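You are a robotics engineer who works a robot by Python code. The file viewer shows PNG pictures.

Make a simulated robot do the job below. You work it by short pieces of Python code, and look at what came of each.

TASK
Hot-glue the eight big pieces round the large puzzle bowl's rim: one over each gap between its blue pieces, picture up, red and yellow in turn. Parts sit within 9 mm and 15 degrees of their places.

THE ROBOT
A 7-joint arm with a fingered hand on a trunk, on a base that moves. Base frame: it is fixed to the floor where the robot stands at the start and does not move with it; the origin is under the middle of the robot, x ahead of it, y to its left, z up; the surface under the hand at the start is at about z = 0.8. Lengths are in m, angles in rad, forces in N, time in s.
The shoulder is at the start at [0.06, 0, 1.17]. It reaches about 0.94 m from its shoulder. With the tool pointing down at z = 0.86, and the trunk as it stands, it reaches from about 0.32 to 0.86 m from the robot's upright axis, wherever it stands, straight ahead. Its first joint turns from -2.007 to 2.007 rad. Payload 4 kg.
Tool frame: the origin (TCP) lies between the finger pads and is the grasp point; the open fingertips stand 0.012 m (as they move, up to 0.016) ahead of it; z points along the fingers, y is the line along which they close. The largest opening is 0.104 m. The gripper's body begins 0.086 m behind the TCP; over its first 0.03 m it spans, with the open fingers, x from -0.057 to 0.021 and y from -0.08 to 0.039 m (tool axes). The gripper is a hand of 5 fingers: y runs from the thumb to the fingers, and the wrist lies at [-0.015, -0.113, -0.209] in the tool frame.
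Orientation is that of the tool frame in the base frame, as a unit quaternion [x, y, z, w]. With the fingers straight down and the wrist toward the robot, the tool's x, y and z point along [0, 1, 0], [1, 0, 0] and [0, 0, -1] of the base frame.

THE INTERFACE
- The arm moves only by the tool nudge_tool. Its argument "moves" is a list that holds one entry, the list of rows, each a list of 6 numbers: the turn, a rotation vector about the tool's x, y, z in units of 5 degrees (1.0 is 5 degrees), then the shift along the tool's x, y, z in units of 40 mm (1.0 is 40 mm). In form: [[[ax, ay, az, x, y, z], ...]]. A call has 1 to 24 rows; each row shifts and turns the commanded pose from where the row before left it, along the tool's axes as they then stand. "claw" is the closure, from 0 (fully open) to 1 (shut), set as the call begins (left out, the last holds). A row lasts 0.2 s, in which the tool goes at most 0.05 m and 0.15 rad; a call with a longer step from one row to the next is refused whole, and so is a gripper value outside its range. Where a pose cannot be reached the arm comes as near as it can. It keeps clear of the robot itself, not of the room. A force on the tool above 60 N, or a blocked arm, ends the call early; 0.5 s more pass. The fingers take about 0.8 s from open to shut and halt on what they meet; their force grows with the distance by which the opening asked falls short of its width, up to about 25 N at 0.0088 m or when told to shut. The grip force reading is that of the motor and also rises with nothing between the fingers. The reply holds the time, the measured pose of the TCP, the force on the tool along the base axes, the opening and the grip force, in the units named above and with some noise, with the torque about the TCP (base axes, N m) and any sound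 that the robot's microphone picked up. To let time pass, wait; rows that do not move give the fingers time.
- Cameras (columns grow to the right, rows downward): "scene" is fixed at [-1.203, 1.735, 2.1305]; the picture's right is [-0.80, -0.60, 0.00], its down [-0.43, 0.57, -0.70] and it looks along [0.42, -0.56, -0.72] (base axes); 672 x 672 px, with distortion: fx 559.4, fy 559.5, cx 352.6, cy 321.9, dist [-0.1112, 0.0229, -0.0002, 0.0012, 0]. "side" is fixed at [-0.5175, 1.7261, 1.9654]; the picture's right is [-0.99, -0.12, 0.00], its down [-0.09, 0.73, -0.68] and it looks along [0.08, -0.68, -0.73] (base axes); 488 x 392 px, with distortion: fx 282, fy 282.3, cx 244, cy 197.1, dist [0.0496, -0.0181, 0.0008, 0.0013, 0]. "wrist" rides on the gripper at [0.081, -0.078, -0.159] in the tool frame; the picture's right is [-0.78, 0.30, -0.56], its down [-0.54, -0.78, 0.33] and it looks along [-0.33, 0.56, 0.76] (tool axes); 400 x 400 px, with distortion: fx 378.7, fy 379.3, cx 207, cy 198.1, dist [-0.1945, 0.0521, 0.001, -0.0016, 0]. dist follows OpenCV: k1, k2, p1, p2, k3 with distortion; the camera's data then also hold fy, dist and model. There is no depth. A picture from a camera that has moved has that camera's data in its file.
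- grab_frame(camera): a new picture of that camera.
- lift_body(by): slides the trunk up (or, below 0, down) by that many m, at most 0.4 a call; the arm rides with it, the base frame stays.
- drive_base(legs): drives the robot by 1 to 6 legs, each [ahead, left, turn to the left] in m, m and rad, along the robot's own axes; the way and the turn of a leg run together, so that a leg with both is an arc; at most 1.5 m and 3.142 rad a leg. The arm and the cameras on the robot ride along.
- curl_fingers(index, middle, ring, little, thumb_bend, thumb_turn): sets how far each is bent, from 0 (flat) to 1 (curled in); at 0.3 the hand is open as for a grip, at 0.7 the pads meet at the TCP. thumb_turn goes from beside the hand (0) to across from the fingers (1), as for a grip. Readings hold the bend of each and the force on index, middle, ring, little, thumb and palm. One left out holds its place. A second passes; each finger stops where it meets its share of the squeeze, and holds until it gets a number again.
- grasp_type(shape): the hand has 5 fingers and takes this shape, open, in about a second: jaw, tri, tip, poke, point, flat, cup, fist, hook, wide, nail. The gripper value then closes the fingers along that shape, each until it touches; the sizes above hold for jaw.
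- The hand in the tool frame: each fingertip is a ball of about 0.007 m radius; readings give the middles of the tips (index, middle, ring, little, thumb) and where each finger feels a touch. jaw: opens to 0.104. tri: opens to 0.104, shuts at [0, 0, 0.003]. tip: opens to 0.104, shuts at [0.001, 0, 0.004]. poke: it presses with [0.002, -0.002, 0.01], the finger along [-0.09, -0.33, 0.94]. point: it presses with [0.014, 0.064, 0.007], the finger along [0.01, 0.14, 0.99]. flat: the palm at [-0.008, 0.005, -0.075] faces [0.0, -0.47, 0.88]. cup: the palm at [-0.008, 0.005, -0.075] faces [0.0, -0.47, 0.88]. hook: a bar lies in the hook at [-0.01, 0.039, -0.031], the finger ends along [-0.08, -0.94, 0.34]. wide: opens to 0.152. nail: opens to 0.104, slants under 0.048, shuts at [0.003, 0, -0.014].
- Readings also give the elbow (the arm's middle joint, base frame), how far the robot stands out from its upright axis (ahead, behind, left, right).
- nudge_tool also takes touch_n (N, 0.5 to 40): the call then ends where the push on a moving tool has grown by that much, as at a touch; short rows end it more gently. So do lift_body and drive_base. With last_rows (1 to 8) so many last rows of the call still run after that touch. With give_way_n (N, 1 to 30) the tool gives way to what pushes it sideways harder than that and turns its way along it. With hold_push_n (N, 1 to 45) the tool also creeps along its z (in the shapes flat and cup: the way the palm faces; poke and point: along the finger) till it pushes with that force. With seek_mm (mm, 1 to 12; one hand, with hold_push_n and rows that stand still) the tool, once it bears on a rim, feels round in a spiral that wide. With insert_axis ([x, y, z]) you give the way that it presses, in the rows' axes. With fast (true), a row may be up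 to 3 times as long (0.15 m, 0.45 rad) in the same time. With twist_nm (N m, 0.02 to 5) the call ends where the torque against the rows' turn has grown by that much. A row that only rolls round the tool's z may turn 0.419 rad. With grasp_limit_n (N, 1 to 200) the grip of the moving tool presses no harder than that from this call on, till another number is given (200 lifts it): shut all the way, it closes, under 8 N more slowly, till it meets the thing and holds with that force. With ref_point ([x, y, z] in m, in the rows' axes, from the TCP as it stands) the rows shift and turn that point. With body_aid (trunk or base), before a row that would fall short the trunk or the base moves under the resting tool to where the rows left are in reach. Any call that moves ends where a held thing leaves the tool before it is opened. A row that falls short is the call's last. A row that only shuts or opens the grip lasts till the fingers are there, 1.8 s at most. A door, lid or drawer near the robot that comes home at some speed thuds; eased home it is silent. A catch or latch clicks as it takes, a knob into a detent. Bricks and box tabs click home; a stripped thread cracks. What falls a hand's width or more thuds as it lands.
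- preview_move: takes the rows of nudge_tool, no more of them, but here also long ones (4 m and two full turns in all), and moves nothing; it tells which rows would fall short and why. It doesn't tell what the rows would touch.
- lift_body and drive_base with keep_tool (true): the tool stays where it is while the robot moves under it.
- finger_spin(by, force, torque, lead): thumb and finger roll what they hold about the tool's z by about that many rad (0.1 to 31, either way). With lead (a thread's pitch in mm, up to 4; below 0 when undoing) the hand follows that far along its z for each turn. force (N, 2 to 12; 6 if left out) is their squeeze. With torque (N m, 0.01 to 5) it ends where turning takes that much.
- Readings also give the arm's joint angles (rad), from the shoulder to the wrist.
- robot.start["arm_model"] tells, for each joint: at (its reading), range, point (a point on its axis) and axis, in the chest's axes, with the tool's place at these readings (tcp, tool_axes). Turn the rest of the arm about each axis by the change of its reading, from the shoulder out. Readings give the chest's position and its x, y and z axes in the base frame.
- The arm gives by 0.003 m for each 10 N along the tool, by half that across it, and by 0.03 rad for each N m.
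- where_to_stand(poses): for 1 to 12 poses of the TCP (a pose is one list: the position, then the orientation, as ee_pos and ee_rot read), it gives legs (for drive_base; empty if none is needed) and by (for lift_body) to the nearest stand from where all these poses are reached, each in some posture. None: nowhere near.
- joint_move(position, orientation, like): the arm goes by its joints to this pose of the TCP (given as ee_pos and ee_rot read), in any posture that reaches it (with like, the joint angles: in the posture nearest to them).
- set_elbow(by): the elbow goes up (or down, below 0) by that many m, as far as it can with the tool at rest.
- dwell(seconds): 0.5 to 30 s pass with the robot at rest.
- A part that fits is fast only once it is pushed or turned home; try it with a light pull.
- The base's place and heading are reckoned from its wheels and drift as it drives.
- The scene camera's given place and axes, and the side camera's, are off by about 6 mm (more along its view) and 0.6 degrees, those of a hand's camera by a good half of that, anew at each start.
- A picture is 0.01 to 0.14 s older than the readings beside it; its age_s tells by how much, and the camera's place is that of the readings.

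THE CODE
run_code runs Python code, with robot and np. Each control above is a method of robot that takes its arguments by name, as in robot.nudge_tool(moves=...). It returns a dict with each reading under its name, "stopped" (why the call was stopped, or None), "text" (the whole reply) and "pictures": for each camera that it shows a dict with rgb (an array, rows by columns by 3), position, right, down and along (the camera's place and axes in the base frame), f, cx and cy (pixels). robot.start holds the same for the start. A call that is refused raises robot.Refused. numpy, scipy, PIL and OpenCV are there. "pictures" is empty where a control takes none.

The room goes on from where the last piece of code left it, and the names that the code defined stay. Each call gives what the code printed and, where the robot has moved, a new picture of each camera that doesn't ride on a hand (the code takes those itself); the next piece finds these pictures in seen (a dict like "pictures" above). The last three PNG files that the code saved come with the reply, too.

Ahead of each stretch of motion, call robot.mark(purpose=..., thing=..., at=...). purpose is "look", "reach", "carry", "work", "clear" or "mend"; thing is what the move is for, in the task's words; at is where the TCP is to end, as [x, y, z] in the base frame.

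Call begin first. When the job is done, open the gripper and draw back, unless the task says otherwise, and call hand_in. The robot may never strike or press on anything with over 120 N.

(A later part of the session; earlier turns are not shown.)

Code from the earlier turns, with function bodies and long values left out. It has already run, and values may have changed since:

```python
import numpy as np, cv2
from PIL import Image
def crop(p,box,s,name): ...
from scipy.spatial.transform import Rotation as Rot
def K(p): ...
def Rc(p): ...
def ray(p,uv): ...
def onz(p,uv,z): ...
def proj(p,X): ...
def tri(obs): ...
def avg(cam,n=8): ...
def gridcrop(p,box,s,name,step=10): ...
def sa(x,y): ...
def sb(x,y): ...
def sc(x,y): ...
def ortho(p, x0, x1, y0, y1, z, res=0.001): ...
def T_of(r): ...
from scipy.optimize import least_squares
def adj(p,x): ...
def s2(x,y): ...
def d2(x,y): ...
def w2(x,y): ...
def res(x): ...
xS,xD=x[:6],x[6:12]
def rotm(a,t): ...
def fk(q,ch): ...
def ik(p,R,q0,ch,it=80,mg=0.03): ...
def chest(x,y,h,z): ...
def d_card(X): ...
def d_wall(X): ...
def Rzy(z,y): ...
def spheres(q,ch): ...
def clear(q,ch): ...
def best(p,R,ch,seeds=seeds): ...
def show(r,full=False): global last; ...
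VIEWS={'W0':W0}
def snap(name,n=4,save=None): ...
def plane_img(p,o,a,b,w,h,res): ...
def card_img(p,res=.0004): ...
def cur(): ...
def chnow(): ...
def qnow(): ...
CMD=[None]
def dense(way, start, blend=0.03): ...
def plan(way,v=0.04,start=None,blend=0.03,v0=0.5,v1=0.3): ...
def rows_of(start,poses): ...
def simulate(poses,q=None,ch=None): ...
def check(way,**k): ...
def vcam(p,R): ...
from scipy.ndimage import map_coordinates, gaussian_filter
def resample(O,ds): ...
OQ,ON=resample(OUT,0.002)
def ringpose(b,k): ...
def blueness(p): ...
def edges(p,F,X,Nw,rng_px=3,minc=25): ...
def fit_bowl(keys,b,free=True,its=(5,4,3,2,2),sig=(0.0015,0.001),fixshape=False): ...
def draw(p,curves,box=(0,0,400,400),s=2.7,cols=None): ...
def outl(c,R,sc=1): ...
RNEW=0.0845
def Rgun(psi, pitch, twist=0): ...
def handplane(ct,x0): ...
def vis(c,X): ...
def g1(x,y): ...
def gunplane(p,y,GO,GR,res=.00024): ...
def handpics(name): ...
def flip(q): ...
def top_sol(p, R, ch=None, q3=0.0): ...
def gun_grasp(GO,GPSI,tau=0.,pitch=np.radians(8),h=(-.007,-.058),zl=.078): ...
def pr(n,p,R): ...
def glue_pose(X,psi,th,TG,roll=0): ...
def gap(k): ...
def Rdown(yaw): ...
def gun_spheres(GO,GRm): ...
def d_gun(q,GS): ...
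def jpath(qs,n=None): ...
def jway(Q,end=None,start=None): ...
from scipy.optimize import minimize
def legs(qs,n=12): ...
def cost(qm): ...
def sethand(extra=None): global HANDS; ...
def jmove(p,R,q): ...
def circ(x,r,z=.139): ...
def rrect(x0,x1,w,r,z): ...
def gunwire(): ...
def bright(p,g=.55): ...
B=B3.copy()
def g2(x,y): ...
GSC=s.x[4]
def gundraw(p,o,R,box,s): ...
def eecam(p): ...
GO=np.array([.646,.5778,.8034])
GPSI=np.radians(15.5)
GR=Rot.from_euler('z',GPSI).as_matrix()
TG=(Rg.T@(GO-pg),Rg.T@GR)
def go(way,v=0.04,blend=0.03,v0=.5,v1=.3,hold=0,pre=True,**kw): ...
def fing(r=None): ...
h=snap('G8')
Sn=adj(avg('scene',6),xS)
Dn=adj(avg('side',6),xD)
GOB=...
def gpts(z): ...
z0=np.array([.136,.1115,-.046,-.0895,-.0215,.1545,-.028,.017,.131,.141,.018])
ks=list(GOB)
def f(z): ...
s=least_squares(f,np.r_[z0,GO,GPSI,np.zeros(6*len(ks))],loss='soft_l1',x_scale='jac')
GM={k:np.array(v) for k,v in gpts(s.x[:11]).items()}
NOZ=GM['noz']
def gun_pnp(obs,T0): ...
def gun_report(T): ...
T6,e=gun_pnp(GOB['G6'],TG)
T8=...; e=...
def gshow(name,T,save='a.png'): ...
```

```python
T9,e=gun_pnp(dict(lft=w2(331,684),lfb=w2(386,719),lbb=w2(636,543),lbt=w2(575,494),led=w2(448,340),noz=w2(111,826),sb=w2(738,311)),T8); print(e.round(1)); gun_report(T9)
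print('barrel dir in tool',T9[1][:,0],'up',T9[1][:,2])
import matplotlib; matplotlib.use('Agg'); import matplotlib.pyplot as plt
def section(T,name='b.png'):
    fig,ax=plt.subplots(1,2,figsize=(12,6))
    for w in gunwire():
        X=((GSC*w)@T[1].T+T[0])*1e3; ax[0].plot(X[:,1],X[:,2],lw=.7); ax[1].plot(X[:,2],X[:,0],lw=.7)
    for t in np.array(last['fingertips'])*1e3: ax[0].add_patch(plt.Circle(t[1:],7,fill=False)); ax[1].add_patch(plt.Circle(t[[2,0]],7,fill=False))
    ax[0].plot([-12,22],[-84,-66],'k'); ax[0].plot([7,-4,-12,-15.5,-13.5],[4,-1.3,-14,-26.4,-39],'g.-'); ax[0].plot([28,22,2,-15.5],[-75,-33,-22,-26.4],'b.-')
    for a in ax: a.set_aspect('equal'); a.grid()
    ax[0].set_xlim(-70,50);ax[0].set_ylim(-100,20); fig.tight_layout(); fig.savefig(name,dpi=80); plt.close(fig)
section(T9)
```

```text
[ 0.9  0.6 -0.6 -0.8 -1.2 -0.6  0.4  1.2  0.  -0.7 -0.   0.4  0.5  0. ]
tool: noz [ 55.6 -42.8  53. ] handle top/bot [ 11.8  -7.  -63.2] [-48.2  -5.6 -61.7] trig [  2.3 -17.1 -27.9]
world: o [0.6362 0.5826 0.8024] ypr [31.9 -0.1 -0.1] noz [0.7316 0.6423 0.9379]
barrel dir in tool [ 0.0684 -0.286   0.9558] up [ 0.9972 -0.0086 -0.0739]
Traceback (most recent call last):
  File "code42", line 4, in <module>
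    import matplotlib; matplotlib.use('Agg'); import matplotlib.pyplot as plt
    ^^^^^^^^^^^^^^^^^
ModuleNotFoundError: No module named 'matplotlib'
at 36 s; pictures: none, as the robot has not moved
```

```python
TG=T9; ZT=0.802
def d_wall(X): return (0.921+0.125*X[...,1]-X[...,0])*0.992
def d_bowl(X):
    r=np.hypot(X[...,0]-B[0],X[...,1]-B[1])-.12; z=X[...,2]-B[2]-.004
    return np.where((r>0)&(z>0),np.hypot(r,z),np.maximum(r,z))
GSL=np.array([[x,0,.136,.02] for x in (-.03,0,.03)]+[[.06,0,.136,.015],[-.085,0,.136,.007],[-.065,0,.136,.007]]+[[-.013,0,z,.02] for z in (.05,.09)]+[[x,y,z,.005] for x in(-.037,.037) for y in(-.02,.02) for z in (.004,.023)]+[[.108,0,.1354,.004]])
def held_gun(T): return np.c_[GSL[:,:3]@T[1].T+T[0],GSL[:,3]]
def clear(q,ch):
    S=spheres(q,ch); return (d_card(S[:,:3])-S[:,3]).min(),(d_wall(S[:,:3])-S[:,3]).min(),(S[:,2]-S[:,3]-ZT).min(),(d_bowl(S[:,:3])-S[:,3]).min()
def check(way,**k):
    s,ps=plan(way,**k); o=simulate(ps); print(len(ps),'rows; ikerr',o[:,0].max().round(4),'clear card/wall/table/bowl',o[:,1:5].min(0),'q',o[-1,5:].round(2),'maxdq',np.abs(np.diff(o[:,5:],axis=0)).max(0).round(2) if len(ps)>1 else 0,'q2max',o[:,6].max().round(2))
    return s,ps,o
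def gpose(X,psi,th,roll=0,T=None):
    T=T or TG; Rgn=Rot.from_euler('ZYX',np.radians([psi,th,0])).as_matrix()@Rot.from_euler('z',np.radians(roll)).as_matrix(); R=Rgn@T[1].T; return np.array(X)-R@(T[0]+T[1]@NOZ),R
sethand(held_gun(TG)[:-1]); ch=chnow()
for k in range(8):
    c_,er,et=gap(k); X=c_-.015*er+[0,0,.004]; print('gap',k,X)
    for psi in (0,20,40,60):
        s=''
        for roll in (0,-12):
            p,R=gpose(X,psi,78,roll); q=top_sol(p,R)
            s+=' | '+('--' if q is None else f'{flip(q)[[3,4,5,6]].round(2)} {np.round(clear(q,ch),3)[[0,1,3]]}')
        print('  ',psi,s)
```

```text
gap 0 [0.8747 0.2254 0.8402]
   0  | [ 0.28  2.22 -1.5  -1.  ] [0.021 0.06  0.029] | --
   20  | [ 0.82  2.01 -1.05 -0.94] [0.041 0.068 0.029] | [ 0.73  1.87 -1.25 -0.82] [0.01  0.073 0.022]
   40  | [ 1.03  1.71 -0.71 -0.9 ] [0.04  0.065 0.029] | [ 1.07  1.49 -0.91 -0.64] [0.006 0.074 0.022]
   60  | [ 1.09  1.29 -0.39 -0.79] [0.043 0.049 0.029] | [ 1.21  0.93 -0.67 -0.39] [0.002 0.069 0.022]
gap 1 [0.8443 0.2691 0.8402]
   0  | [ 0.51  2.24 -1.48 -0.86] [0.026 0.095 0.029] | --
   20  | [ 0.94  2.01 -1.08 -0.83] [0.027 0.104 0.029] | [ 0.84  1.9  -1.29 -0.74] [-0.001  0.108  0.022]
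   40  | [ 1.15  1.68 -0.76 -0.79] [0.022 0.101 0.029] | [ 1.17  1.52 -0.97 -0.58] [-0.016  0.109  0.022]
   60  | [ 1.23  1.22 -0.47 -0.65] [0.025 0.084 0.029] | [ 1.33  0.97 -0.75 -0.34] [-0.015  0.105  0.022]
gap 2 [0.792  0.2785 0.8402]
   0  | [ 0.88  2.24 -1.38 -0.68] [0.024 0.148 0.029] | [ 0.63  2.15 -1.64 -0.7 ] [0.019 0.148 0.024]
   20  | [ 1.19  1.96 -1.05 -0.67] [-0.004  0.157  0.029] | [ 1.1   1.89 -1.27 -0.58] [-0.006  0.162  0.022]
   40  | [ 1.38  1.57 -0.77 -0.59] [-0.013  0.154  0.029] | [ 1.38  1.47 -1.01 -0.42] [-0.035  0.162  0.022]
   60  | [ 1.46  1.03 -0.54 -0.41] [-0.011  0.137  0.029] | [ 1.53  0.91 -0.84 -0.2 ] [-0.03   0.158  0.022]
gap 3 [0.7483 0.2481 0.8402]
   0  | [ 1.17  2.2  -1.27 -0.55] [-0.002  0.188  0.033] | [ 0.99  2.15 -1.51 -0.53] [0.004 0.188 0.028]
   20  | [ 1.42  1.86 -0.99 -0.52] [-0.028  0.196  0.031] | [ 1.34  1.82 -1.22 -0.43] [-0.026  0.201  0.027]
   40  | [ 1.58  1.4  -0.76 -0.4 ] [-0.039  0.193  0.029] | [ 1.58  1.36 -1.02 -0.26] [-0.035  0.202  0.024]
   60  | [ 1.64  0.81 -0.6  -0.21] [-0.039  0.177  0.029] | [ 1.7   0.78 -0.91 -0.06] [-0.035  0.198  0.022]
gap 4 [0.7389 0.1958 0.8402]
   0  | [ 1.29  2.12 -1.18 -0.52] [-0.005  0.191  0.03 ] | [ 1.14  2.08 -1.42 -0.48] [-0.021  0.191  0.023]
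   20  | [ 1.51  1.74 -0.92 -0.46] [-0.031  0.199  0.032] | [ 1.46  1.72 -1.16 -0.36] [-0.03   0.204  0.026]
   40  | [ 1.65  1.24 -0.73 -0.32] [-0.037  0.196  0.033] | [ 1.66  1.21 -1.   -0.18] [-0.035  0.205  0.028]
   60  | [ 1.68  0.63 -0.59 -0.11] [-0.038  0.18   0.032] | [ 1.75  0.62 -0.92 -0.  ] [-0.037  0.201  0.028]
gap 5 [0.7692 0.1521 0.8402]
   0  | [ 1.2   2.08 -1.16 -0.6 ] [0.022 0.155 0.029] | [ 1.06  2.02 -1.4  -0.55] [-0.001  0.155  0.022]
   20  | [ 1.42  1.71 -0.89 -0.55] [-0.005  0.164  0.029] | [ 1.38  1.66 -1.12 -0.42] [-0.029  0.168  0.022]
   40  | [ 1.54  1.22 -0.66 -0.41] [-0.017  0.161  0.03 ] | [ 1.58  1.14 -0.94 -0.23] [-0.032  0.169  0.023]
   60  | [ 1.55  0.57 -0.49 -0.14] [-0.016  0.144  0.032] | [ 1.65  0.54 -0.84 -0.02] [-0.034  0.165  0.026]
gap 6 [0.8216 0.1427 0.8402]
   0  | [ 0.93  2.12 -1.22 -0.76] [0.044 0.102 0.029] | [ 0.76  2.03 -1.45 -0.72] [0.018 0.102 0.022]
   20  | [ 1.19  1.81 -0.9  -0.73] [0.03  0.111 0.029] | [ 1.15  1.7  -1.11 -0.58] [0.001 0.115 0.022]
   40  | [ 1.32  1.38 -0.62 -0.62] [0.019 0.108 0.029] | [ 1.37  1.21 -0.87 -0.39] [-0.013  0.116  0.022]
   60  | [ 1.33  0.75 -0.38 -0.34] [0.02  0.091 0.029] | [ 1.45  0.6  -0.72 -0.13] [-0.02   0.112  0.022]
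gap 7 [0.8653 0.173  0.8402]
   0  | [ 0.56  2.18 -1.36 -0.92] [0.041 0.063 0.029] | [ 0.15  2.05 -1.62 -1.  ] [-0.016  0.062  0.022]
   20  | [ 0.93  1.94 -0.97 -0.89] [0.046 0.071 0.029] | [ 0.88  1.8  -1.17 -0.75] [0.015 0.076 0.022]
   40  | [ 1.11  1.6  -0.64 -0.84] [0.04  0.068 0.029] | [ 1.16  1.37 -0.86 -0.56] [0.006 0.077 0.022]
   60  | [ 1.14  1.1  -0.34 -0.67] [0.042 0.051 0.029] | [ 1.26  0.78 -0.65 -0.29] [0.001 0.072 0.022]
at 36 s; pictures: none, as the robot has not moved
```

```python
def ik3(p,R,q0,q3=0.,it=40):
    q=np.array(q0,float); q[2]=q3
    for k in range(it):
        pp,RR,Ps,As=fk(q,ch); e=np.r_[p-pp,0.3*Rot.from_matrix(R@RR.T).as_rotvec()]
        if np.linalg.norm(e)<1e-4: break
        J=np.vstack([np.cross(As,pp-Ps).T,0.3*As.T]); J[:,2]=0
        dq=J.T@np.linalg.solve(J@J.T+1e-4*np.eye(6),e); q+=dq*min(1,.4/np.abs(dq).max()); q[3]=max(q[3],.05)
    return q,np.linalg.norm(e)
GLUE={}
for k in range(8):
    c_,er,et=gap(k); X=c_-.015*er+[0,0,.004]
    def cst(a):
        p,R=gpose(X,*a); q,e=ik3(p,R,[-.3,1.2,0,1.1,2,-.9,-.8]); c=clear(q,ch)
        tilt=np.degrees(np.arccos(-(R@TG[1][:,0])[2]))
        return 100*e+max(0,.055-c[0])*40+max(0,.04-c[1])*40+max(0,.03-c[3])*60+(tilt/30)**2+3*max(0,.6-q[3])+2*max(0,abs(q[5])-1.4)+2*max(0,.45-abs(q[5]))+2*max(0,q[4]-2.5)+((a[0]-20)/100)**2
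    s=minimize(cst,[20,80,5],method='Nelder-Mead',options=dict(maxfev=120,initial_simplex=np.array([20,80,5])+np.vstack([np.zeros(3),np.diag([-15,6,8])])))
    p,R=gpose(X,*s.x); q,e=ik3(p,R,[-.3,1.2,0,1.1,2,-.9,-.8]); GLUE[k]=s.x; print(k,s.x.round(0),q.round(2),np.round(clear(q,ch),3))
```

```text
0 [28. 89.  1.] [-0.31  1.45  0.    0.66  2.07 -1.09 -1.29] [0.055 0.055 0.076 0.038]
1 [22. 91.  4.] [-0.38  1.45  0.    0.62  2.2  -1.24 -1.29] [0.055 0.082 0.076 0.038]
2 [13. 93.  5.] [-0.42  1.37  0.    0.78  2.29 -1.34 -1.16] [0.055 0.114 0.076 0.037]
3 [ 2. 95.  6.] [-0.39  1.3   0.    0.92  2.38 -1.4  -1.05] [0.055 0.13  0.075 0.037]
4 [ 0. 95.  5.] [-0.32  1.26  0.    1.02  2.32 -1.35 -1.02] [0.055 0.133 0.076 0.037]
5 [ 9. 92.  3.] [-0.25  1.25  0.    1.06  2.15 -1.19 -1.05] [0.055 0.121 0.076 0.038]
6 [20. 90. -0.] [-0.22  1.31  0.    0.96  2.   -1.06 -1.12] [0.058 0.096 0.076 0.038]
7 [23. 89. -0.] [-0.25  1.43  0.    0.7   2.06 -1.11 -1.26] [0.059 0.057 0.076 0.038]
at 36 s; pictures: none, as the robot has not moved
```

```python
robot.mark(purpose='carry',thing='hot glue gun',at=(cur()[0]+[0,0,.03]).tolist())
show(robot.curl_fingers(index=.76,middle=.74,little=1)); fing()
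p,R=CMD[0]; go([(p+[0,0,.025],R)],v=.01,hold=2); fing(); gshow('G10',T9);
```

```text
t 37.0 p [0.688, 0.5863, 0.8861] F [0.3, -0.7, 0.4] w 0.0363 g 15.2 ff [0.0, 0.0, 8.9, 10.1, 1.9, 9.4] stop None
  t 37.0 bend [0.76, 0.74, 0.93, 0.86, 0.35, 0.98] ff [0.0, 0.0, 8.9, 10.1, 1.9, 9.4] F [0.68, -0.42, 0.19] tq [-0.07, -0.25, 0.02] 
   tips [[0.0052, -0.0061, -0.0055], [-0.0104, -0.0013, -0.0037], [-0.0229, -0.0242, -0.0474], [-0.033, -0.0206, -0.0377], [0.0004, -0.0562, 0.0025]] 
   touch: [-, -, [-0.0239, -0.0217, -0.0497], [-0.04, -0.0012, -0.0424], [0.0098, -0.0197, -0.0741]]
t 38.5 p [0.6867, 0.5859, 0.9118] F [-0.2, 0.0, -4.1] w 0.0357 g 13.8 ff [0.0, 0.0, 7.5, 8.8, 1.1, 10.2] stop None
  err [-0.0003 -0.0007  0.0002] [ 0.0001 -0.0057  0.0019] q [-1.077, 1.606, -0.077, 0.923, 1.461, -1.33, 0.93]
   ['touch: [-, -, [-0.0242, -0.0228, -0.051], [-0.0405, -0.0018, -0.044], [0.0096, -0.02, -0.0735]]']
  t 38.5 bend [0.76, 0.74, 0.93, 0.87, 0.36, 0.98] ff [0.0, 0.0, 7.5, 8.8, 1.1, 10.2] F [0.4, -0.22, -3.45] tq [0.01, -0.21, -0.01] 
   tips [[0.0044, -0.0061, -0.006], [-0.0104, -0.0013, -0.0037], [-0.0229, -0.0242, -0.0474], [-0.0344, -0.021, -0.0399], [0.0004, -0.0562, 0.0025]] 
   touch: [-, -, [-0.0242, -0.0228, -0.051], [-0.0405, -0.0018, -0.044], [0.0096, -0.02, -0.0735]]
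at 39 s; pictures: scene, side, a.png
```

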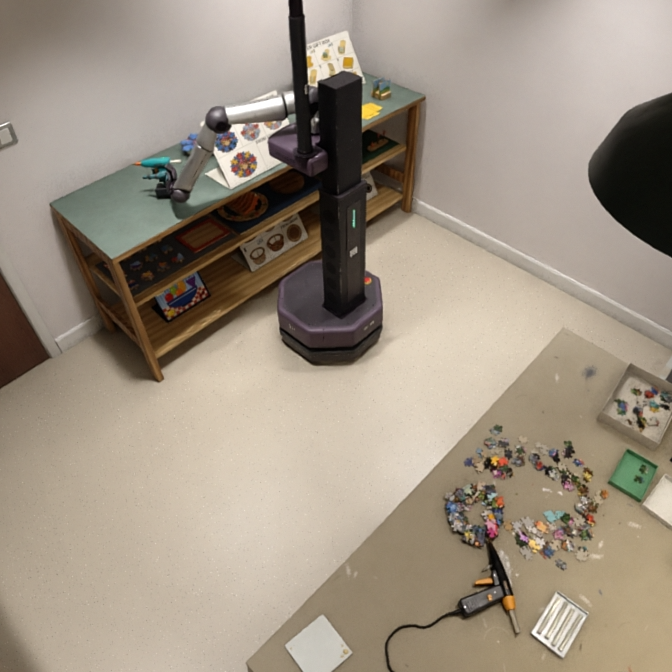

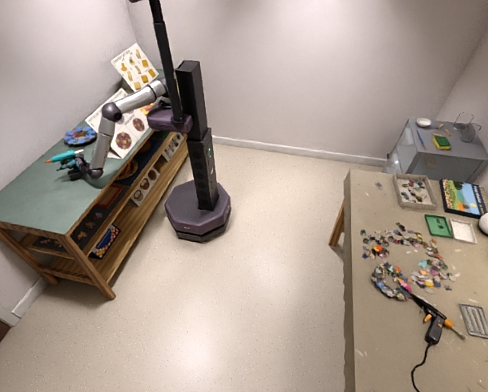

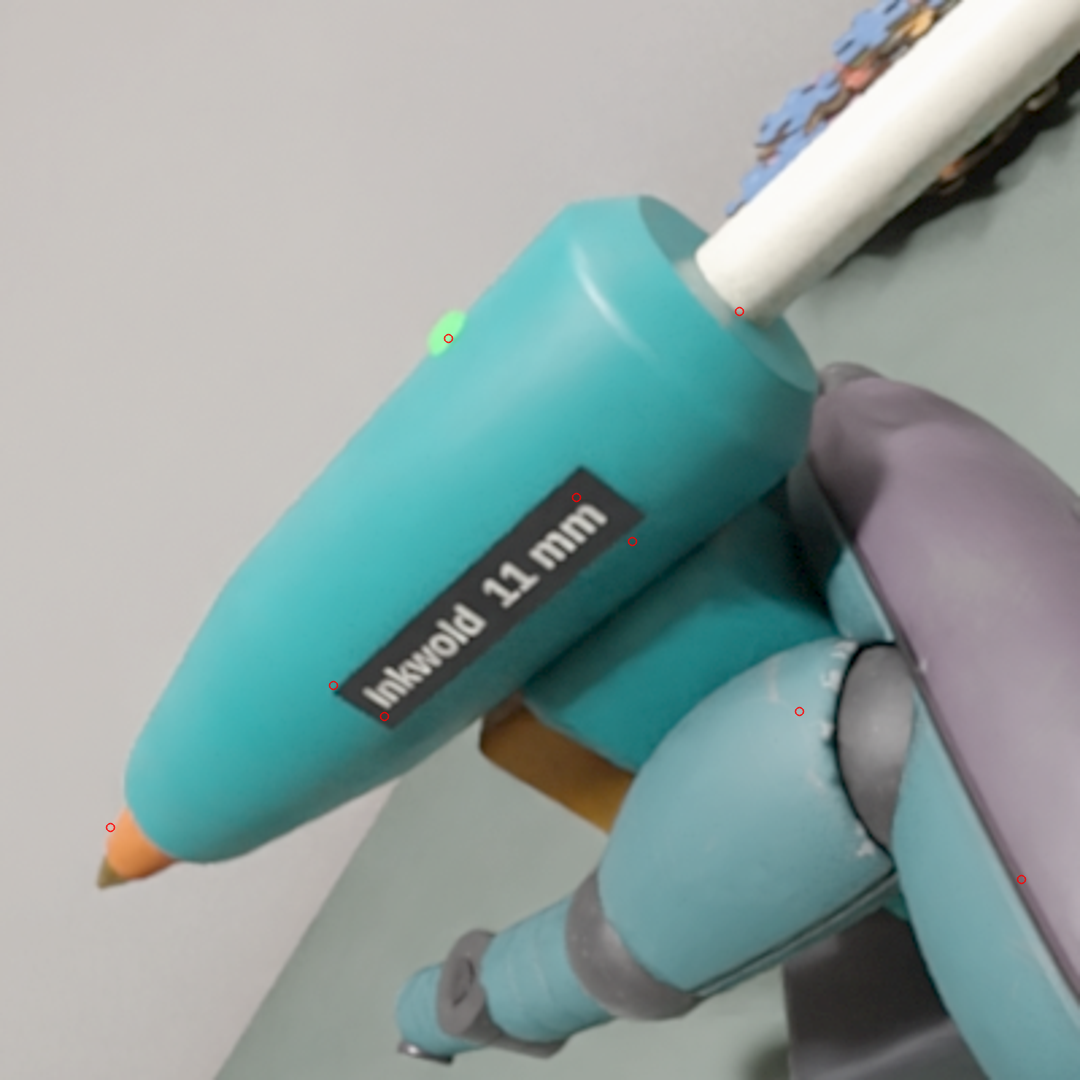

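```python
CT=vcam(np.zeros(3),np.eye(3))
def toolimg(h): return dict(CT,rgb=h['rgb'])
PROF=np.array([[-.036,.0182],[-.02,.0182],[0,.0182],[.02,.0182],[.045,.0155],[.065,.013]])
def gun_feats(T,prof):
    o,R=T; cg=R.T@(CT['position']-o); F=[]
    L=np.array([GM[k] for k in('lfb','lft','lbt','lbb')]); cen=L.mean(0)
    for i in range(4):
        a,b=L[i],L[(i+1)%4]; n=12 if np.linalg.norm(a-b)>.02 else 4
        for t in np.linspace(.15,.85,n):
            m=(a+b)/2-cen; F.append((0,a+(b-a)*t,(b-a)/np.linalg.norm(b-a),m/np.linalg.norm(m)))
    d=cg[1:]-[0,NOZ[2]]; D=np.linalg.norm(d); a0=np.arctan2(d[1],d[0])
    for x in list(np.linspace(-.012,.02,5))+list(np.linspace(.042,.066,5)):
        r=np.interp(x,prof[:,0],prof[:,1]); sl=(np.interp(x+.001,prof[:,0],prof[:,1])-np.interp(x-.001,prof[:,0],prof[:,1]))/.002
        da=np.arccos(np.clip((r+sl*(cg[0]-x))/D,-1,1))
        for sg in (1,-1):
            if sg<0 and x<.03: continue
            n=np.array([0,np.cos(a0+sg*da),np.sin(a0+sg*da)]); F.append((1,np.array([x,0,NOZ[2]])+r*n,np.array([1.,0,0])+sl*n,n))
    return F
def find_edge(Fimg,uv,nn,rp,minc):
    s=np.arange(-rp-1,rp+1.01,.25); G=uv[:,None]+s[None,:,None]*nn[:,None]
    V=map_coordinates(Fimg,[G[...,1],G[...,0]],order=1,cval=np.nan); D=V[:,:-8]-V[:,8:]
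    ok=~np.isnan(D).any(1); D=np.nan_to_num(D); i=D.argmax(1); ok&=(D.max(1)>minc)&(i>0)&(i<D.shape[1]-1)
    Wt=np.clip(D-0.7*D.max(1)[:,None],0,None)*(np.abs(np.arange(D.shape[1])-i[:,None])<8); off=(Wt*s[4:-4]).sum(1)/(Wt.sum(1)+1e-9)
    return uv+off[:,None]*nn,ok
def gun_fit(h,T0,noz=None,prof=None,verbose=True):
    prof=PROF if prof is None else prof
    I=h['rgb'].astype(float); teal=(I[...,1]-I[...,0])/(I.sum(2)+30)*300; tealb=np.minimum(teal,60-np.clip(I[...,2]-I[...,1]-10,0,None)*3)
    led=(I[...,1]-I[...,2]>45)&(I[...,1]-I[...,0]>60)&(I[...,1]>150); n,lab,stt,cen=cv2.connectedComponentsWithStats(led.astype(np.uint8))
    luv=cen[1+np.argmax(stt[1:,4])] if n>1 else None
    # coarse: label = hole in the teal barrel
    m=(teal>25).astype(np.uint8); cs,hi=cv2.findContours(m,cv2.RETR_CCOMP,cv2.CHAIN_APPROX_NONE); L=np.array([GM[k] for k in('lfb','lft','lbt','lbb')]); pl=proj(CT,L@T0[1].T+T0[0])
    T=T0; c=[c for c,hh in zip(cs,hi[0]) if hh[3]>=0 and 500<cv2.contourArea(c)<6000]
    if c:
        c=min(c,key=lambda c:np.linalg.norm(c[:,0].mean(0)-pl.mean(0))); hull=cv2.convexHull(c)
        for ep in np.arange(2,12,.5):
            A=cv2.approxPolyDP(hull,ep,True)[:,0].astype(float)
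            if len(A)<=4: break
        if len(A)==4:
            sh=A.mean(0)-pl.mean(0); ob={k:A[np.argmin(np.linalg.norm(A-u-sh,axis=1))] for k,u in zip(('lfb','lft','lbt','lbb'),pl)}
            if luv is not None: ob['led']=luv
            def f(x): return np.r_[np.concatenate([proj(CT,T0[0]+x[3:]+Rot.from_rotvec(x[:3]).apply(T0[1]@GM[n]))-uv for n,uv in ob.items()]),x[:3]*10]
            x=least_squares(f,np.zeros(6)).x; T=(T0[0]+x[3:],Rot.from_rotvec(x[:3]).as_matrix()@T0[1])
    for rp in (9,5,3,2,2):
        F=gun_feats(T,prof); kind=np.array([f[0] for f in F]); X=np.array([f[1] for f in F]); Tn=np.array([f[2] for f in F]); N=np.array([f[3] for f in F])
        W=X@T[1].T+T[0]; uv=proj(CT,W); t=proj(CT,W+1e-3*Tn@T[1].T)-uv; t/=np.linalg.norm(t,axis=1)[:,None]; nn=np.c_[t[:,1],-t[:,0]]; nn*=np.sign(((proj(CT,W+1e-3*N@T[1].T)-uv)*nn).sum(1))[:,None]
        e0,ok0=find_edge(-I[...,1]+I[...,0],uv,nn,min(rp,4),12); e1,ok1=find_edge(np.minimum(I[...,1]-I[...,0],2*(I[...,1]-I[...,2])+I[...,1]-I[...,0]+10),uv,nn,rp,12)
        E=np.where(kind[:,None]==0,e0,e1); ok=np.where(kind==0,ok0,ok1)
        def f(x):
            R=Rot.from_rotvec(x[:3]).as_matrix()@T[1]; o=T[0]+x[3:]; r=[((proj(CT,X[ok]@R.T+o)-E[ok])*nn[ok]).sum(1)]
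            if luv is not None: r.append(proj(CT,o+R@GM['led'])-luv)
            if noz is not None: r.append(3*(proj(CT,o+R@NOZ)-noz))
            return np.concatenate(r)
        s=least_squares(f,np.zeros(6),loss='soft_l1',f_scale=.7,x_scale='jac'); T=(T[0]+s.x[3:],Rot.from_rotvec(s.x[:3]).as_matrix()@T[1])
    gun_fit.res=(kind[ok],X[ok],s.fun)
    if verbose: print('gunfit n',ok[kind==0].sum(),ok[kind==1].sum(),'rms %.2f'%np.sqrt(np.mean(s.fun**2)),'noz tool',(1e3*(T[0]+T[1]@NOZ)).round(1),'px',(proj(CT,T[0]+T[1]@NOZ)*2.7+1.35).round(0),'dir',T[1][:,0].round(3),'up',T[1][:,2].round(3))
    return T
for k,nz in(('G8',(140,736)),('G9',(111,826)),('G10',(99,887))):
    T=gun_fit(VIEWS[k],T9,np.array(w2(*nz))); kd,X,r=gun_fit.res; print(r[:len(kd)][kd==1].round(1),r[len(kd):].round(1)); T=gun_fit(VIEWS[k],T9); print(nz)
```

```text
gunfit n 32 15 rms 1.07 noz tool [ 58.8 -22.7  57.6] px [140. 735.] dir [ 0.07  -0.131  0.989] up [ 0.994  0.096 -0.057]
[ 0.2  0.4  0.3  0.4  0.3 -1.1  0.5 -0.9  0.3 -0.9  0.2 -0.5  0.6 -0.9 -0. ] [ 1.9 -4.6 -0.3 -1.2]
gunfit n 32 15 rms 1.19 noz tool [ 59.1 -22.1  56.4] px [141. 730.] dir [ 0.072 -0.119  0.99 ] up [ 0.992  0.112 -0.059]
(140, 736)
gunfit n 32 15 rms 1.11 noz tool [ 56.2 -43.2  49. ] px [111. 825.] dir [ 0.064 -0.267  0.962] up [ 0.998  0.032 -0.058]
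[ 0.3  0.3  0.4  0.2 -0.1 -1.   0.7 -0.8  0.3 -0.6  0.1 -0.5  0.1 -0.6  0. ] [ 1.5 -5.3 -0.3 -0.8]
gunfit n 32 15 rms 1.23 noz tool [ 56.4 -42.3  48.3] px [113. 820.] dir [ 0.065 -0.255  0.965] up [ 0.997  0.045 -0.055]
(111, 826)
gunfit n 32 15 rms 1.12 noz tool [ 53.4 -54.8  45.5] px [ 99. 886.] dir [ 0.042 -0.362  0.931] up [ 0.999  0.045 -0.027]
[ 0.3  0.3  0.1  0.4  0.  -1.3  0.1 -1.   0.1 -1.   0.2 -0.7  0.3 -0.8  0.2] [ 1.2 -4.6 -0.5 -0.8]
gunfit n 30 15 rms 1.19 noz tool [ 53.9 -54.2  44.4] px [ 99. 882.] dir [ 0.045 -0.349  0.936] up [ 0.998  0.066 -0.023]
(99, 887)
at 39 s; pictures: none, as the robot has not moved
```

```python
I=VIEWS['G10']['rgb'].astype(int); print(I[116:132:2,158:174:2,1]); print((I[...,1]-I[...,2])[116:132:2,158:174:2]); print((I[...,1]-I[...,0])[116:132:2,158:174:2])
led=(I[...,1]-I[...,2]>45)&(I[...,1]-I[...,0]>60)&(I[...,1]>150); print(cv2.connectedComponentsWithStats(led.astype(np.uint8))[2:], w2(448,333))
T10=gun_fit(VIEWS['G10'],T9,np.array(w2(99,887)))
Tp,e=gun_pnp(dict(lft=w2(332,692),lfb=w2(390,731),lbb=w2(646,517),lbt=w2(582,465),led=w2(448,333),noz=w2(99,887),sb=w2(738,288)),T9); print(e.round(1)); gun_report(Tp)
Image.fromarray(draw(bright(toolimg(VIEWS['G10'])),[T10[0]+T10[1]@f[1] for f in gun_feats(T10,PROF)]+[T10[0]+T10[1]@v for v in GM.values()],(20,50,320,350),3.6,[(255,0,0)]*90)).save('a.png')
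```

```text
[[158 157 159 182 222 231 222 189]
 [159 158 182 231 247 249 244 193]
 [158 174 225 246 250 250 240 179]
 [163 211 245 249 248 248 204 171]
 [184 237 249 248 247 214 173 168]
 [198 241 249 248 224 175 170 167]
 [189 238 248 240 186 174 167 167]
 [177 223 227 187 170 168 166 166]]
[[  7   5  12  42  84  97  80  37]
 [  7  11  42  91 116 119 102  47]
 [  8  33  85 115 119 116  90  34]
 [ 19  73 113 120 120 108  64  18]
 [ 40 101 118 119 113  81  32   8]
 [ 53 111 120 114  89  41  12   3]
 [ 45 106 114  91  48  15   4   2]
 [ 29  77  79  45  15   5   1  -1]]
[[ -4  -4   4  40  90 111 102  87]
 [ -3   2  39 101 136 143 141 123]
 [ -2  28  94 134 141 144 140 122]
 [ 11  78 130 141 144 145 135 117]
 [ 38 116 139 143 145 138 122 112]
 [ 54 130 144 143 140 126 115 111]
 [ 49 128 145 139 128 117 111 110]
 [ 52 123 138 125 113 110 108 108]]
(array([[     0,      0,    400,    400, 159856],
       [   159,    115,     14,     17,    144]], dtype=int32), array([[199.5312, 199.5692],
       [164.8611, 122.6597]])) (165.42592592592592, 122.83333333333333)
gunfit n 32 15 rms 1.12 noz tool [ 53.4 -54.8  45.5] px [ 99. 886.] dir [ 0.042 -0.362  0.931] up [ 0.999  0.045 -0.027]
[ 1.   1.1 -0.8 -0.9 -1.3 -0.6  0.8  1.2  0.3 -1.5  0.1  0.4  0.1  0.4]
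tool: noz [ 52.8 -54.7  47.9] handle top/bot [ 12.   -8.9 -65.9] [-48.1  -9.4 -66.4] trig [  1.6 -22.8 -32.1]
world: o [0.6268 0.5856 0.8284] ypr [37.7  1.4  2.2] noz [0.7216 0.6526 0.9609]
at 39 s; pictures: a.png
```

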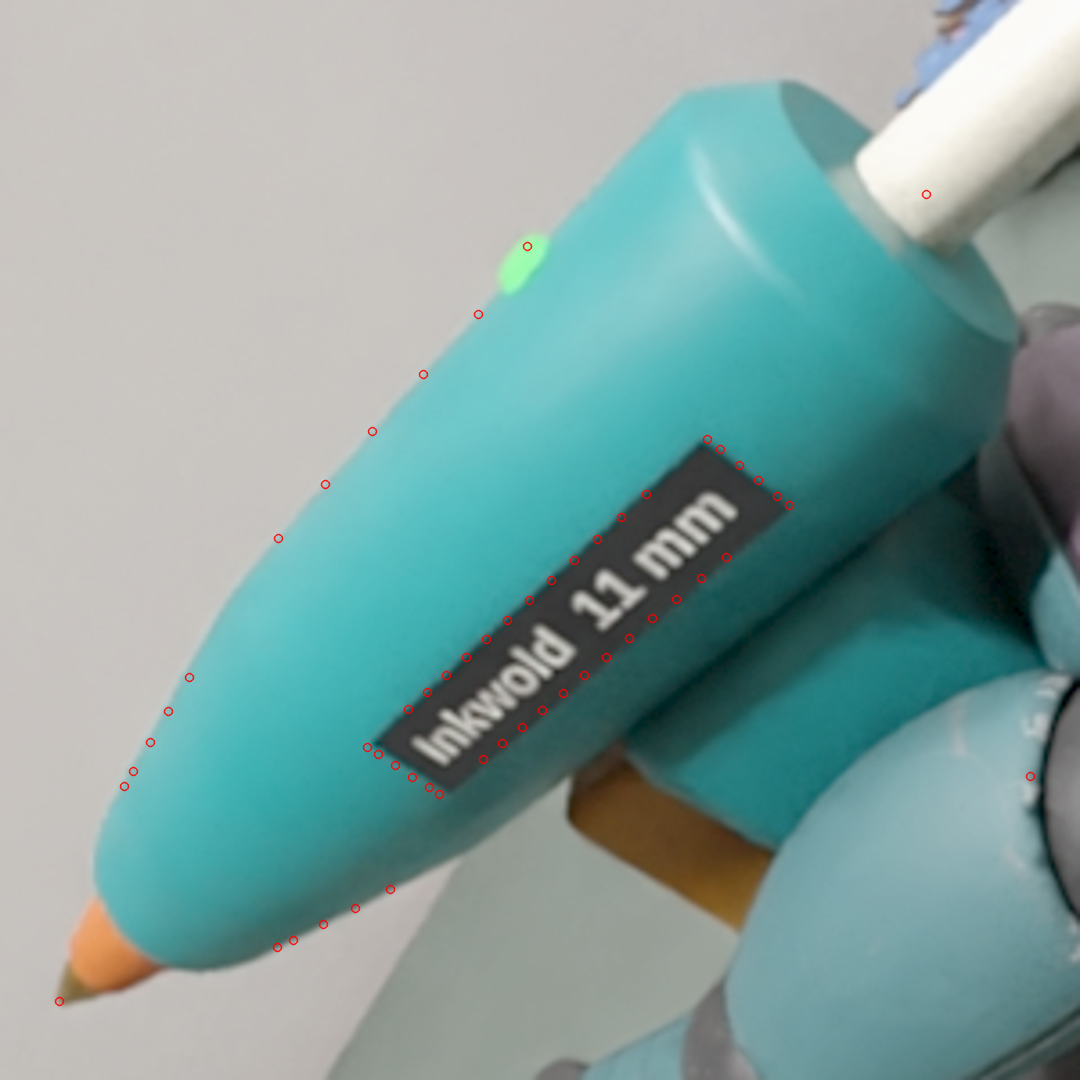

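```python
gun_fit_old=gun_fit
def setmodel(z):
    global PROF
    lx0,lx1,lz0,lz1,xl,zl,r0,r1,r2=z; ly=r0+.0002
    GM.update(lfb=np.array([lx1,ly,lz0]),lft=np.array([lx1,ly,lz1]),lbt=np.array([lx0,ly,lz1]),lbb=np.array([lx0,ly,lz0]),led=np.array([xl,0,zl]))
    PROF=np.array([[-.036,r0],[.03,r0],[.042,r1],[.066,r2]])
zz0=np.array([-.0272,.0157,.1314,.1391,-.0209,.1544,.0182,.0159,.0129])
NZ={'G8':(140,736),'G9':(111,826),'G10':(99,887),'G6':(171,672)}; SBP={'G8':(692,326),'G9':(738,311),'G10':(738,288),'G6':(663,368)}
Ts={'G8':T8,'G9':T9,'G10':Tp,'G6':T6}; zz=zz0.copy()
for it in range(3):
    setmodel(zz); data={}
    for k in Ts:
        T=gun_fit(VIEWS[k],Ts[k],np.array(w2(*NZ[k])),verbose=False); I=VIEWS[k]['rgb'].astype(float)
        F=gun_feats(T,PROF); kind=np.array([f[0] for f in F]); X=np.array([f[1] for f in F]); Tn=np.array([f[2] for f in F]); N=np.array([f[3] for f in F])
        W=X@T[1].T+T[0]; uv=proj(CT,W); t=proj(CT,W+1e-3*Tn@T[1].T)-uv; t/=np.linalg.norm(t,axis=1)[:,None]; nn=np.c_[t[:,1],-t[:,0]]; nn*=np.sign(((proj(CT,W+1e-3*N@T[1].T)-uv)*nn).sum(1))[:,None]
        e0,ok0=find_edge(-I[...,1]+I[...,0],uv,nn,3,12); e1,ok1=find_edge(I[...,1]-I[...,0],uv,nn,3,12)
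        led=(I[...,1]-I[...,2]>45)&(I[...,1]-I[...,0]>60)&(I[...,1]>150); n,lab,stt,cen=cv2.connectedComponentsWithStats(led.astype(np.uint8))
        data[k]=(T,np.where(kind[:,None]==0,e0,e1),np.where(kind==0,ok0,ok1),nn,cen[1+np.argmax(stt[1:,4])])
    def f(z):
        setmodel(z[:9]); r=[(z[:9]-zz0)/.0005]
        for j,(k,(T,E,ok,nn,luv)) in enumerate(data.items()):
            x=z[9+6*j:15+6*j]; R=Rot.from_rotvec(x[:3]).as_matrix()@T[1]; o=T[0]+x[3:]; X=np.array([f[1] for f in gun_feats((o,R),PROF)])
            r+=[((proj(CT,X@R.T+o)-E)*nn).sum(1)[ok]*2,2*(proj(CT,o+R@GM['led'])-luv),3*(proj(CT,o+R@NOZ)-w2(*NZ[k])),proj(CT,o+R@GM['sb'])-w2(*SBP[k])]
        return np.concatenate(r)
    s=least_squares(f,np.r_[zz,np.zeros(24)],loss='soft_l1',x_scale='jac'); zz=s.x[:9]; print(zz,s.cost)
setmodel(zz)
for k in Ts: T=gun_fit(VIEWS[k],Ts[k]); print(NZ[k])
TG=gun_fit(VIEWS['G10'],Tp,np.array(w2(99,887))); gun_report(TG); gun_report(gun_fit(VIEWS['G6'],T6))
```

```text
[-0.0277  0.0157  0.1308  0.1396 -0.0208  0.1541  0.0183  0.0165  0.0132] 21.966735965965384
[-0.0276  0.0158  0.1308  0.1396 -0.0208  0.1541  0.0183  0.0164  0.0132] 22.33009191624712
[-0.0276  0.0157  0.1308  0.1396 -0.0208  0.1541  0.0183  0.0164  0.0132] 22.381459108099524
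gunfit n 32 15 rms 0.13 noz tool [ 58.5 -21.8  61.7] px [139. 735.] dir [ 0.072 -0.144  0.987] up [ 0.996  0.058 -0.064]
(140, 736)
gunfit n 32 15 rms 0.15 noz tool [ 55.8 -42.9  52.6] px [110. 827.] dir [ 0.067 -0.284  0.956] up [ 0.997 -0.01  -0.072]
(111, 826)
gunfit n 31 15 rms 0.14 noz tool [ 53.2 -54.9  48.4] px [ 97. 888.] dir [ 0.045 -0.381  0.923] up [ 0.999  0.009 -0.045]
(99, 887)
gunfit n 26 15 rms 0.27 noz tool [58.7 -2.8 67.4] px [174. 665.] dir [0.075 0.002 0.997] up [ 0.997 -0.012 -0.075]
(171, 672)
gunfit n 31 15 rms 0.17 noz tool [ 52.9 -54.5  48.4] px [ 99. 887.] dir [ 0.043 -0.378  0.925] up [ 0.999  0.009 -0.043]
tool: noz [ 52.9 -54.5  48.4] handle top/bot [ 12.3  -7.9 -65.1] [-47.8  -7.3 -65.3] trig [  1.8 -21.6 -31.3]
world: o [0.6289 0.5833 0.8285] ypr [37.8  1.4  1. ] noz [0.7222 0.6525 0.961 ]
gunfit n 26 15 rms 0.27 noz tool [58.7 -2.8 67.4] px [174. 665.] dir [0.075 0.002 0.997] up [ 0.997 -0.012 -0.075]
tool: noz [58.7 -2.8 67.4] handle top/bot [ 14.1  -2.7 -53.9] [-45.9  -1.9 -52.4] trig [  4.9  -2.4 -17.1]
world: o [0.6469 0.5761 0.8298] ypr [15.5 -0.1 -0.8] noz [0.7548 0.6079 0.9655]
at 39 s; pictures: none, as the robot has not moved
```

```python
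sethand(held_gun(TG)[:-1]); ch=chnow()
def gpt(k,u,v,h):
    c_,er,et=gap(k); return c_+u*er+v*et+[0,0,h]
def carry_way(k,X,T=None):
    a=GLUE[k]
    return [gpose([.745,.645,1.0],38,12,0,T),gpose([.80,.54,1.0],36,48,0,T),gpose([.825,.38,.96],28,78,a[2],T),gpose(np.array(X)+[0.005,.03,.045],*a,T),gpose(X,*a,T)]
GLUE[6]=np.array([24,90,0.])
way=carry_way(6,gpt(6,-.015,-.013,.02)); s,ps,o=check(way,blend=.05)
print(o[:,1:].round(2))
print(robot.preview_move(moves=[rows_of(s,ps)[:24]])['text'][:300])
```

```text
20 rows; ikerr 0.0 clear card/wall/table/bowl [0.0451 0.1077 0.046  0.0521] q [-0.23  1.24 -0.04  1.13  1.82 -0.99 -0.97] maxdq [0.06 0.1  0.02 0.09 0.06 0.05 0.18] q2max 1.52
[[ 0.15  0.29  0.05  0.25 -1.06  1.52 -0.07  1.    1.46 -1.29  0.86]
 [ 0.14  0.28  0.07  0.24 -1.04  1.42 -0.07  1.09  1.47 -1.25  0.75]
 [ 0.14  0.26  0.09  0.23 -1.    1.33 -0.06  1.17  1.48 -1.2   0.63]
 [ 0.12  0.25  0.11  0.22 -0.96  1.26 -0.05  1.22  1.51 -1.16  0.49]
 [ 0.1   0.23  0.12  0.21 -0.91  1.21 -0.04  1.25  1.54 -1.12  0.34]
 [ 0.09  0.22  0.14  0.19 -0.87  1.16 -0.02  1.27  1.58 -1.09  0.18]
 [ 0.08  0.21  0.15  0.18 -0.82  1.12 -0.    1.26  1.64 -1.08  0.  ]
 [ 0.07  0.19  0.16  0.17 -0.76  1.09  0.02  1.25  1.69 -1.08 -0.17]
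 [ 0.06  0.18  0.17  0.16 -0.71  1.08  0.03  1.23  1.75 -1.09 -0.34]
 [ 0.05  0.16  0.18  0.16 -0.65  1.08  0.05  1.19  1.81 -1.12 -0.5 ]
 [ 0.06  0.15  0.18  0.16 -0.6   1.1   0.06  1.14  1.86 -1.16 -0.66]
 [ 0.08  0.14  0.18  0.15 -0.54  1.11  0.07  1.09  1.89 -1.19 -0.8 ]
 [ 0.08  0.13  0.17  0.14 -0.49  1.12  0.06  1.09  1.9  -1.18 -0.88]
 [ 0.07  0.13  0.17  0.13 -0.44  1.12  0.05  1.12  1.89 -1.15 -0.91]
 [ 0.07  0.12  0.16  0.12 -0.39  1.12  0.03  1.14  1.89 -1.12 -0.94]
 [ 0.07  0.11  0.15  0.11 -0.34  1.13  0.02  1.14  1.88 -1.1  -0.98]
 [ 0.07  0.11  0.14  0.1  -0.29  1.15  0.    1.14  1.87 -1.07 -1.  ]
 [ 0.06  0.11  0.12  0.08 -0.26  1.18 -0.01  1.14  1.85 -1.03 -1.01]
 [ 0.05  0.11  0.1   0.06 -0.24  1.21 -0.03  1.14  1.84 -1.   -0.99]
 [ 0.05  0.11  0.09  0.05 -0.23  1.24 -0.04  1.13  1.82 -0.99 -0.97]]
every row is in reach
fingertips at the last pose, as now bent (base frame): [[0.778, 0.099, 0.925], [0.767, 0.088, 0.925], [0.741, 0.118, 0.958], [0.733, 0.108, 0.952], [0.755, 0.136, 0.899]]
at 39 s; pictures: scene, side
```

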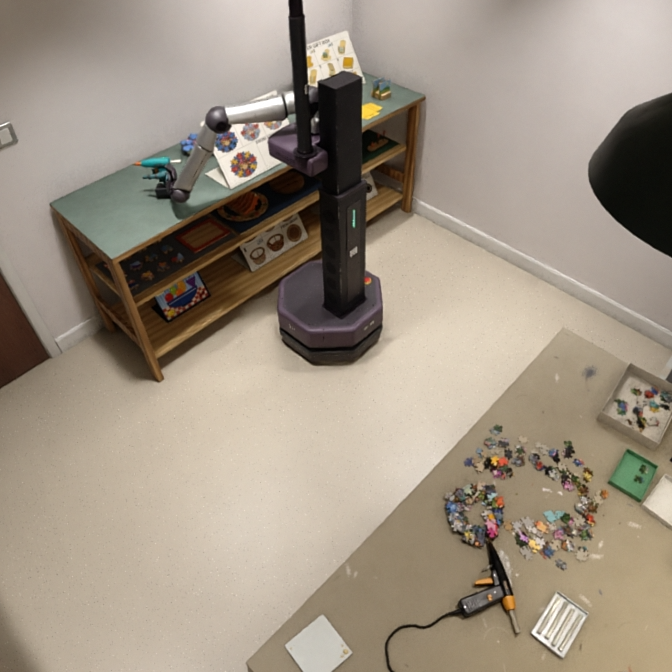

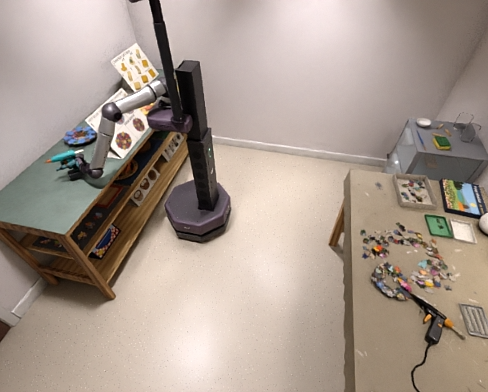

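```python
robot.mark(purpose='carry',thing='hot glue gun',at=way[-1][0].tolist())
go(way,blend=.05,v=.036,v1=.2); fing()
def bowl_local(name,fix=True):
    # bowl pose as seen in one picture, camera taken from the tool pose
    h=VIEWS[name]; c=eecam(h); b=B.copy(); F=blueness(c); I=c['rgb'].astype(float)
    for rp in (7,4,3,2,2):
        E=[]
        for k in range(8):
            cc,R=ringpose(b,k); Q=OQ*b[6]+b[7]*ON; X=cc+Q@R[:,:2].T; N=ON@R[:,:2].T
            uv,nn,ok=edges(c,F,X,N,rp,20); ui=proj(c,X-N*.003)
            ins=np.c_[[map_coordinates(I[...,j],[ui[:,1],ui[:,0]],order=1) for j in range(3)]].T
            ok&=(ins[:,2]>ins[:,1]*1.18)&(ins[:,2]>ins[:,0]*1.4); E.append((uv,nn,ok))
        def f(z):
            bb=b.copy(); bb[[0,1,2,5]]=z; r=[]
            for k,(uv,nn,ok) in enumerate(E):
                if ok.any():
                    cc,R=ringpose(bb,k); r.append(((proj(c,cc+(OQ*b[6]+b[7]*ON)[ok]@R[:,:2].T)-uv[ok])*nn[ok]).sum(1))
            return np.concatenate(r+[(z-B[[0,1,2,5]])/[.004,.004,.002,.02]])
        s=least_squares(f,b[[0,1,2,5]],loss='soft_l1',f_scale=.5,x_scale='jac'); b[[0,1,2,5]]=s.x
    print('bowl local d(mm)',((b-B)[:3]*1e3).round(1),'dphi %.2f'%np.degrees(b[5]-B[5]),'n',sum(int(e[2].sum()) for e in E),'med %.2f'%np.median(np.abs(s.fun)))
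    return b
def newpose(b,k):
    bb=b.copy(); bb[3]=RNEW; bb[5]+=np.pi/8; return ringpose(bb,k)
def glue_view(name,k,save='a.png',half=75):
    global TG,BL
    h=snap(name); TG=gun_fit(h,TG); BL=bowl_local(name); c=eecam(h); p,R=h['ee']; n=p+R@(TG[0]+TG[1]@NOZ); cc,Rk=newpose(BL,k)
    print('nozzle in gap frame (u,v,h) mm',(Rk.T@(n-cc)*1e3).round(1))
    u=proj(c,cc); x0=int(np.clip(u[0]-half,0,400-2*half));y0=int(np.clip(u[1]-half,0,400-2*half))
    A=draw(bright(c,.8),[outl(*ringpose(BL,j),B[6]) for j in range(8)]+[outl(cc,Rk),n,np.r_[n[:2],BL[2]]],(0,0,400,400),1.75,[(255,255,0)]*8+[(255,0,0),(255,0,255),(0,255,0)])
    Image.fromarray(np.hstack([A,draw(bright(c,.8),[],(x0,y0,x0+2*half,y0+2*half),700.01/(2*half))])).save(save)
    return Rk.T@(n-cc)
glue_view('N1',6);
```

```text
t 43.4 p [0.7767, 0.0903, 0.9221] F [-0.3, 0.6, -3.8] w 0.0357 g 12.9 ff [0.0, 0.0, 8.7, 8.0, 0.8, 8.5] stop None
  err [ 0.0009 -0.0001 -0.0017] [-0.0002 -0.0019  0.0043] q [-0.237, 1.225, -0.045, 1.148, 1.824, -0.977, -0.962]
   ['touch: [-, -, [-0.0244, -0.0212, -0.0506], [-0.0397, -0.002, -0.0434], [0.0095, -0.0201, -0.0732]]']
  t 43.4 bend [0.76, 0.74, 0.93, 0.87, 0.36, 0.98] ff [0.0, 0.0, 8.7, 8.0, 0.8, 8.5] F [-0.3, 0.6, -3.8] tq [-0.04, -0.18, 0.01] 
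   tips [[0.0044, -0.0061, -0.006], [-0.0104, -0.0013, -0.0037], [-0.0229, -0.0242, -0.0474], [-0.0323, -0.0202, -0.0414], [0.0004, -0.0562, 0.0025]] 
   touch: [-, -, [-0.0244, -0.0212, -0.0506], [-0.0397, -0.002, -0.0434], [0.0095, -0.0201, -0.0732]]
gunfit n 32 4 rms 0.40 noz tool [ 53.7 -53.2  47.9] px [ 99. 879.] dir [ 0.045 -0.368  0.929] up [ 0.998  0.047 -0.03 ]
bowl local d(mm) [-3.9 -2.1 -0.6] dphi 0.44 n 121 med 0.40
nozzle in gap frame (u,v,h) mm [-15.3  -7.5  19.9]
at 43 s; pictures: scene, side, a.png
```

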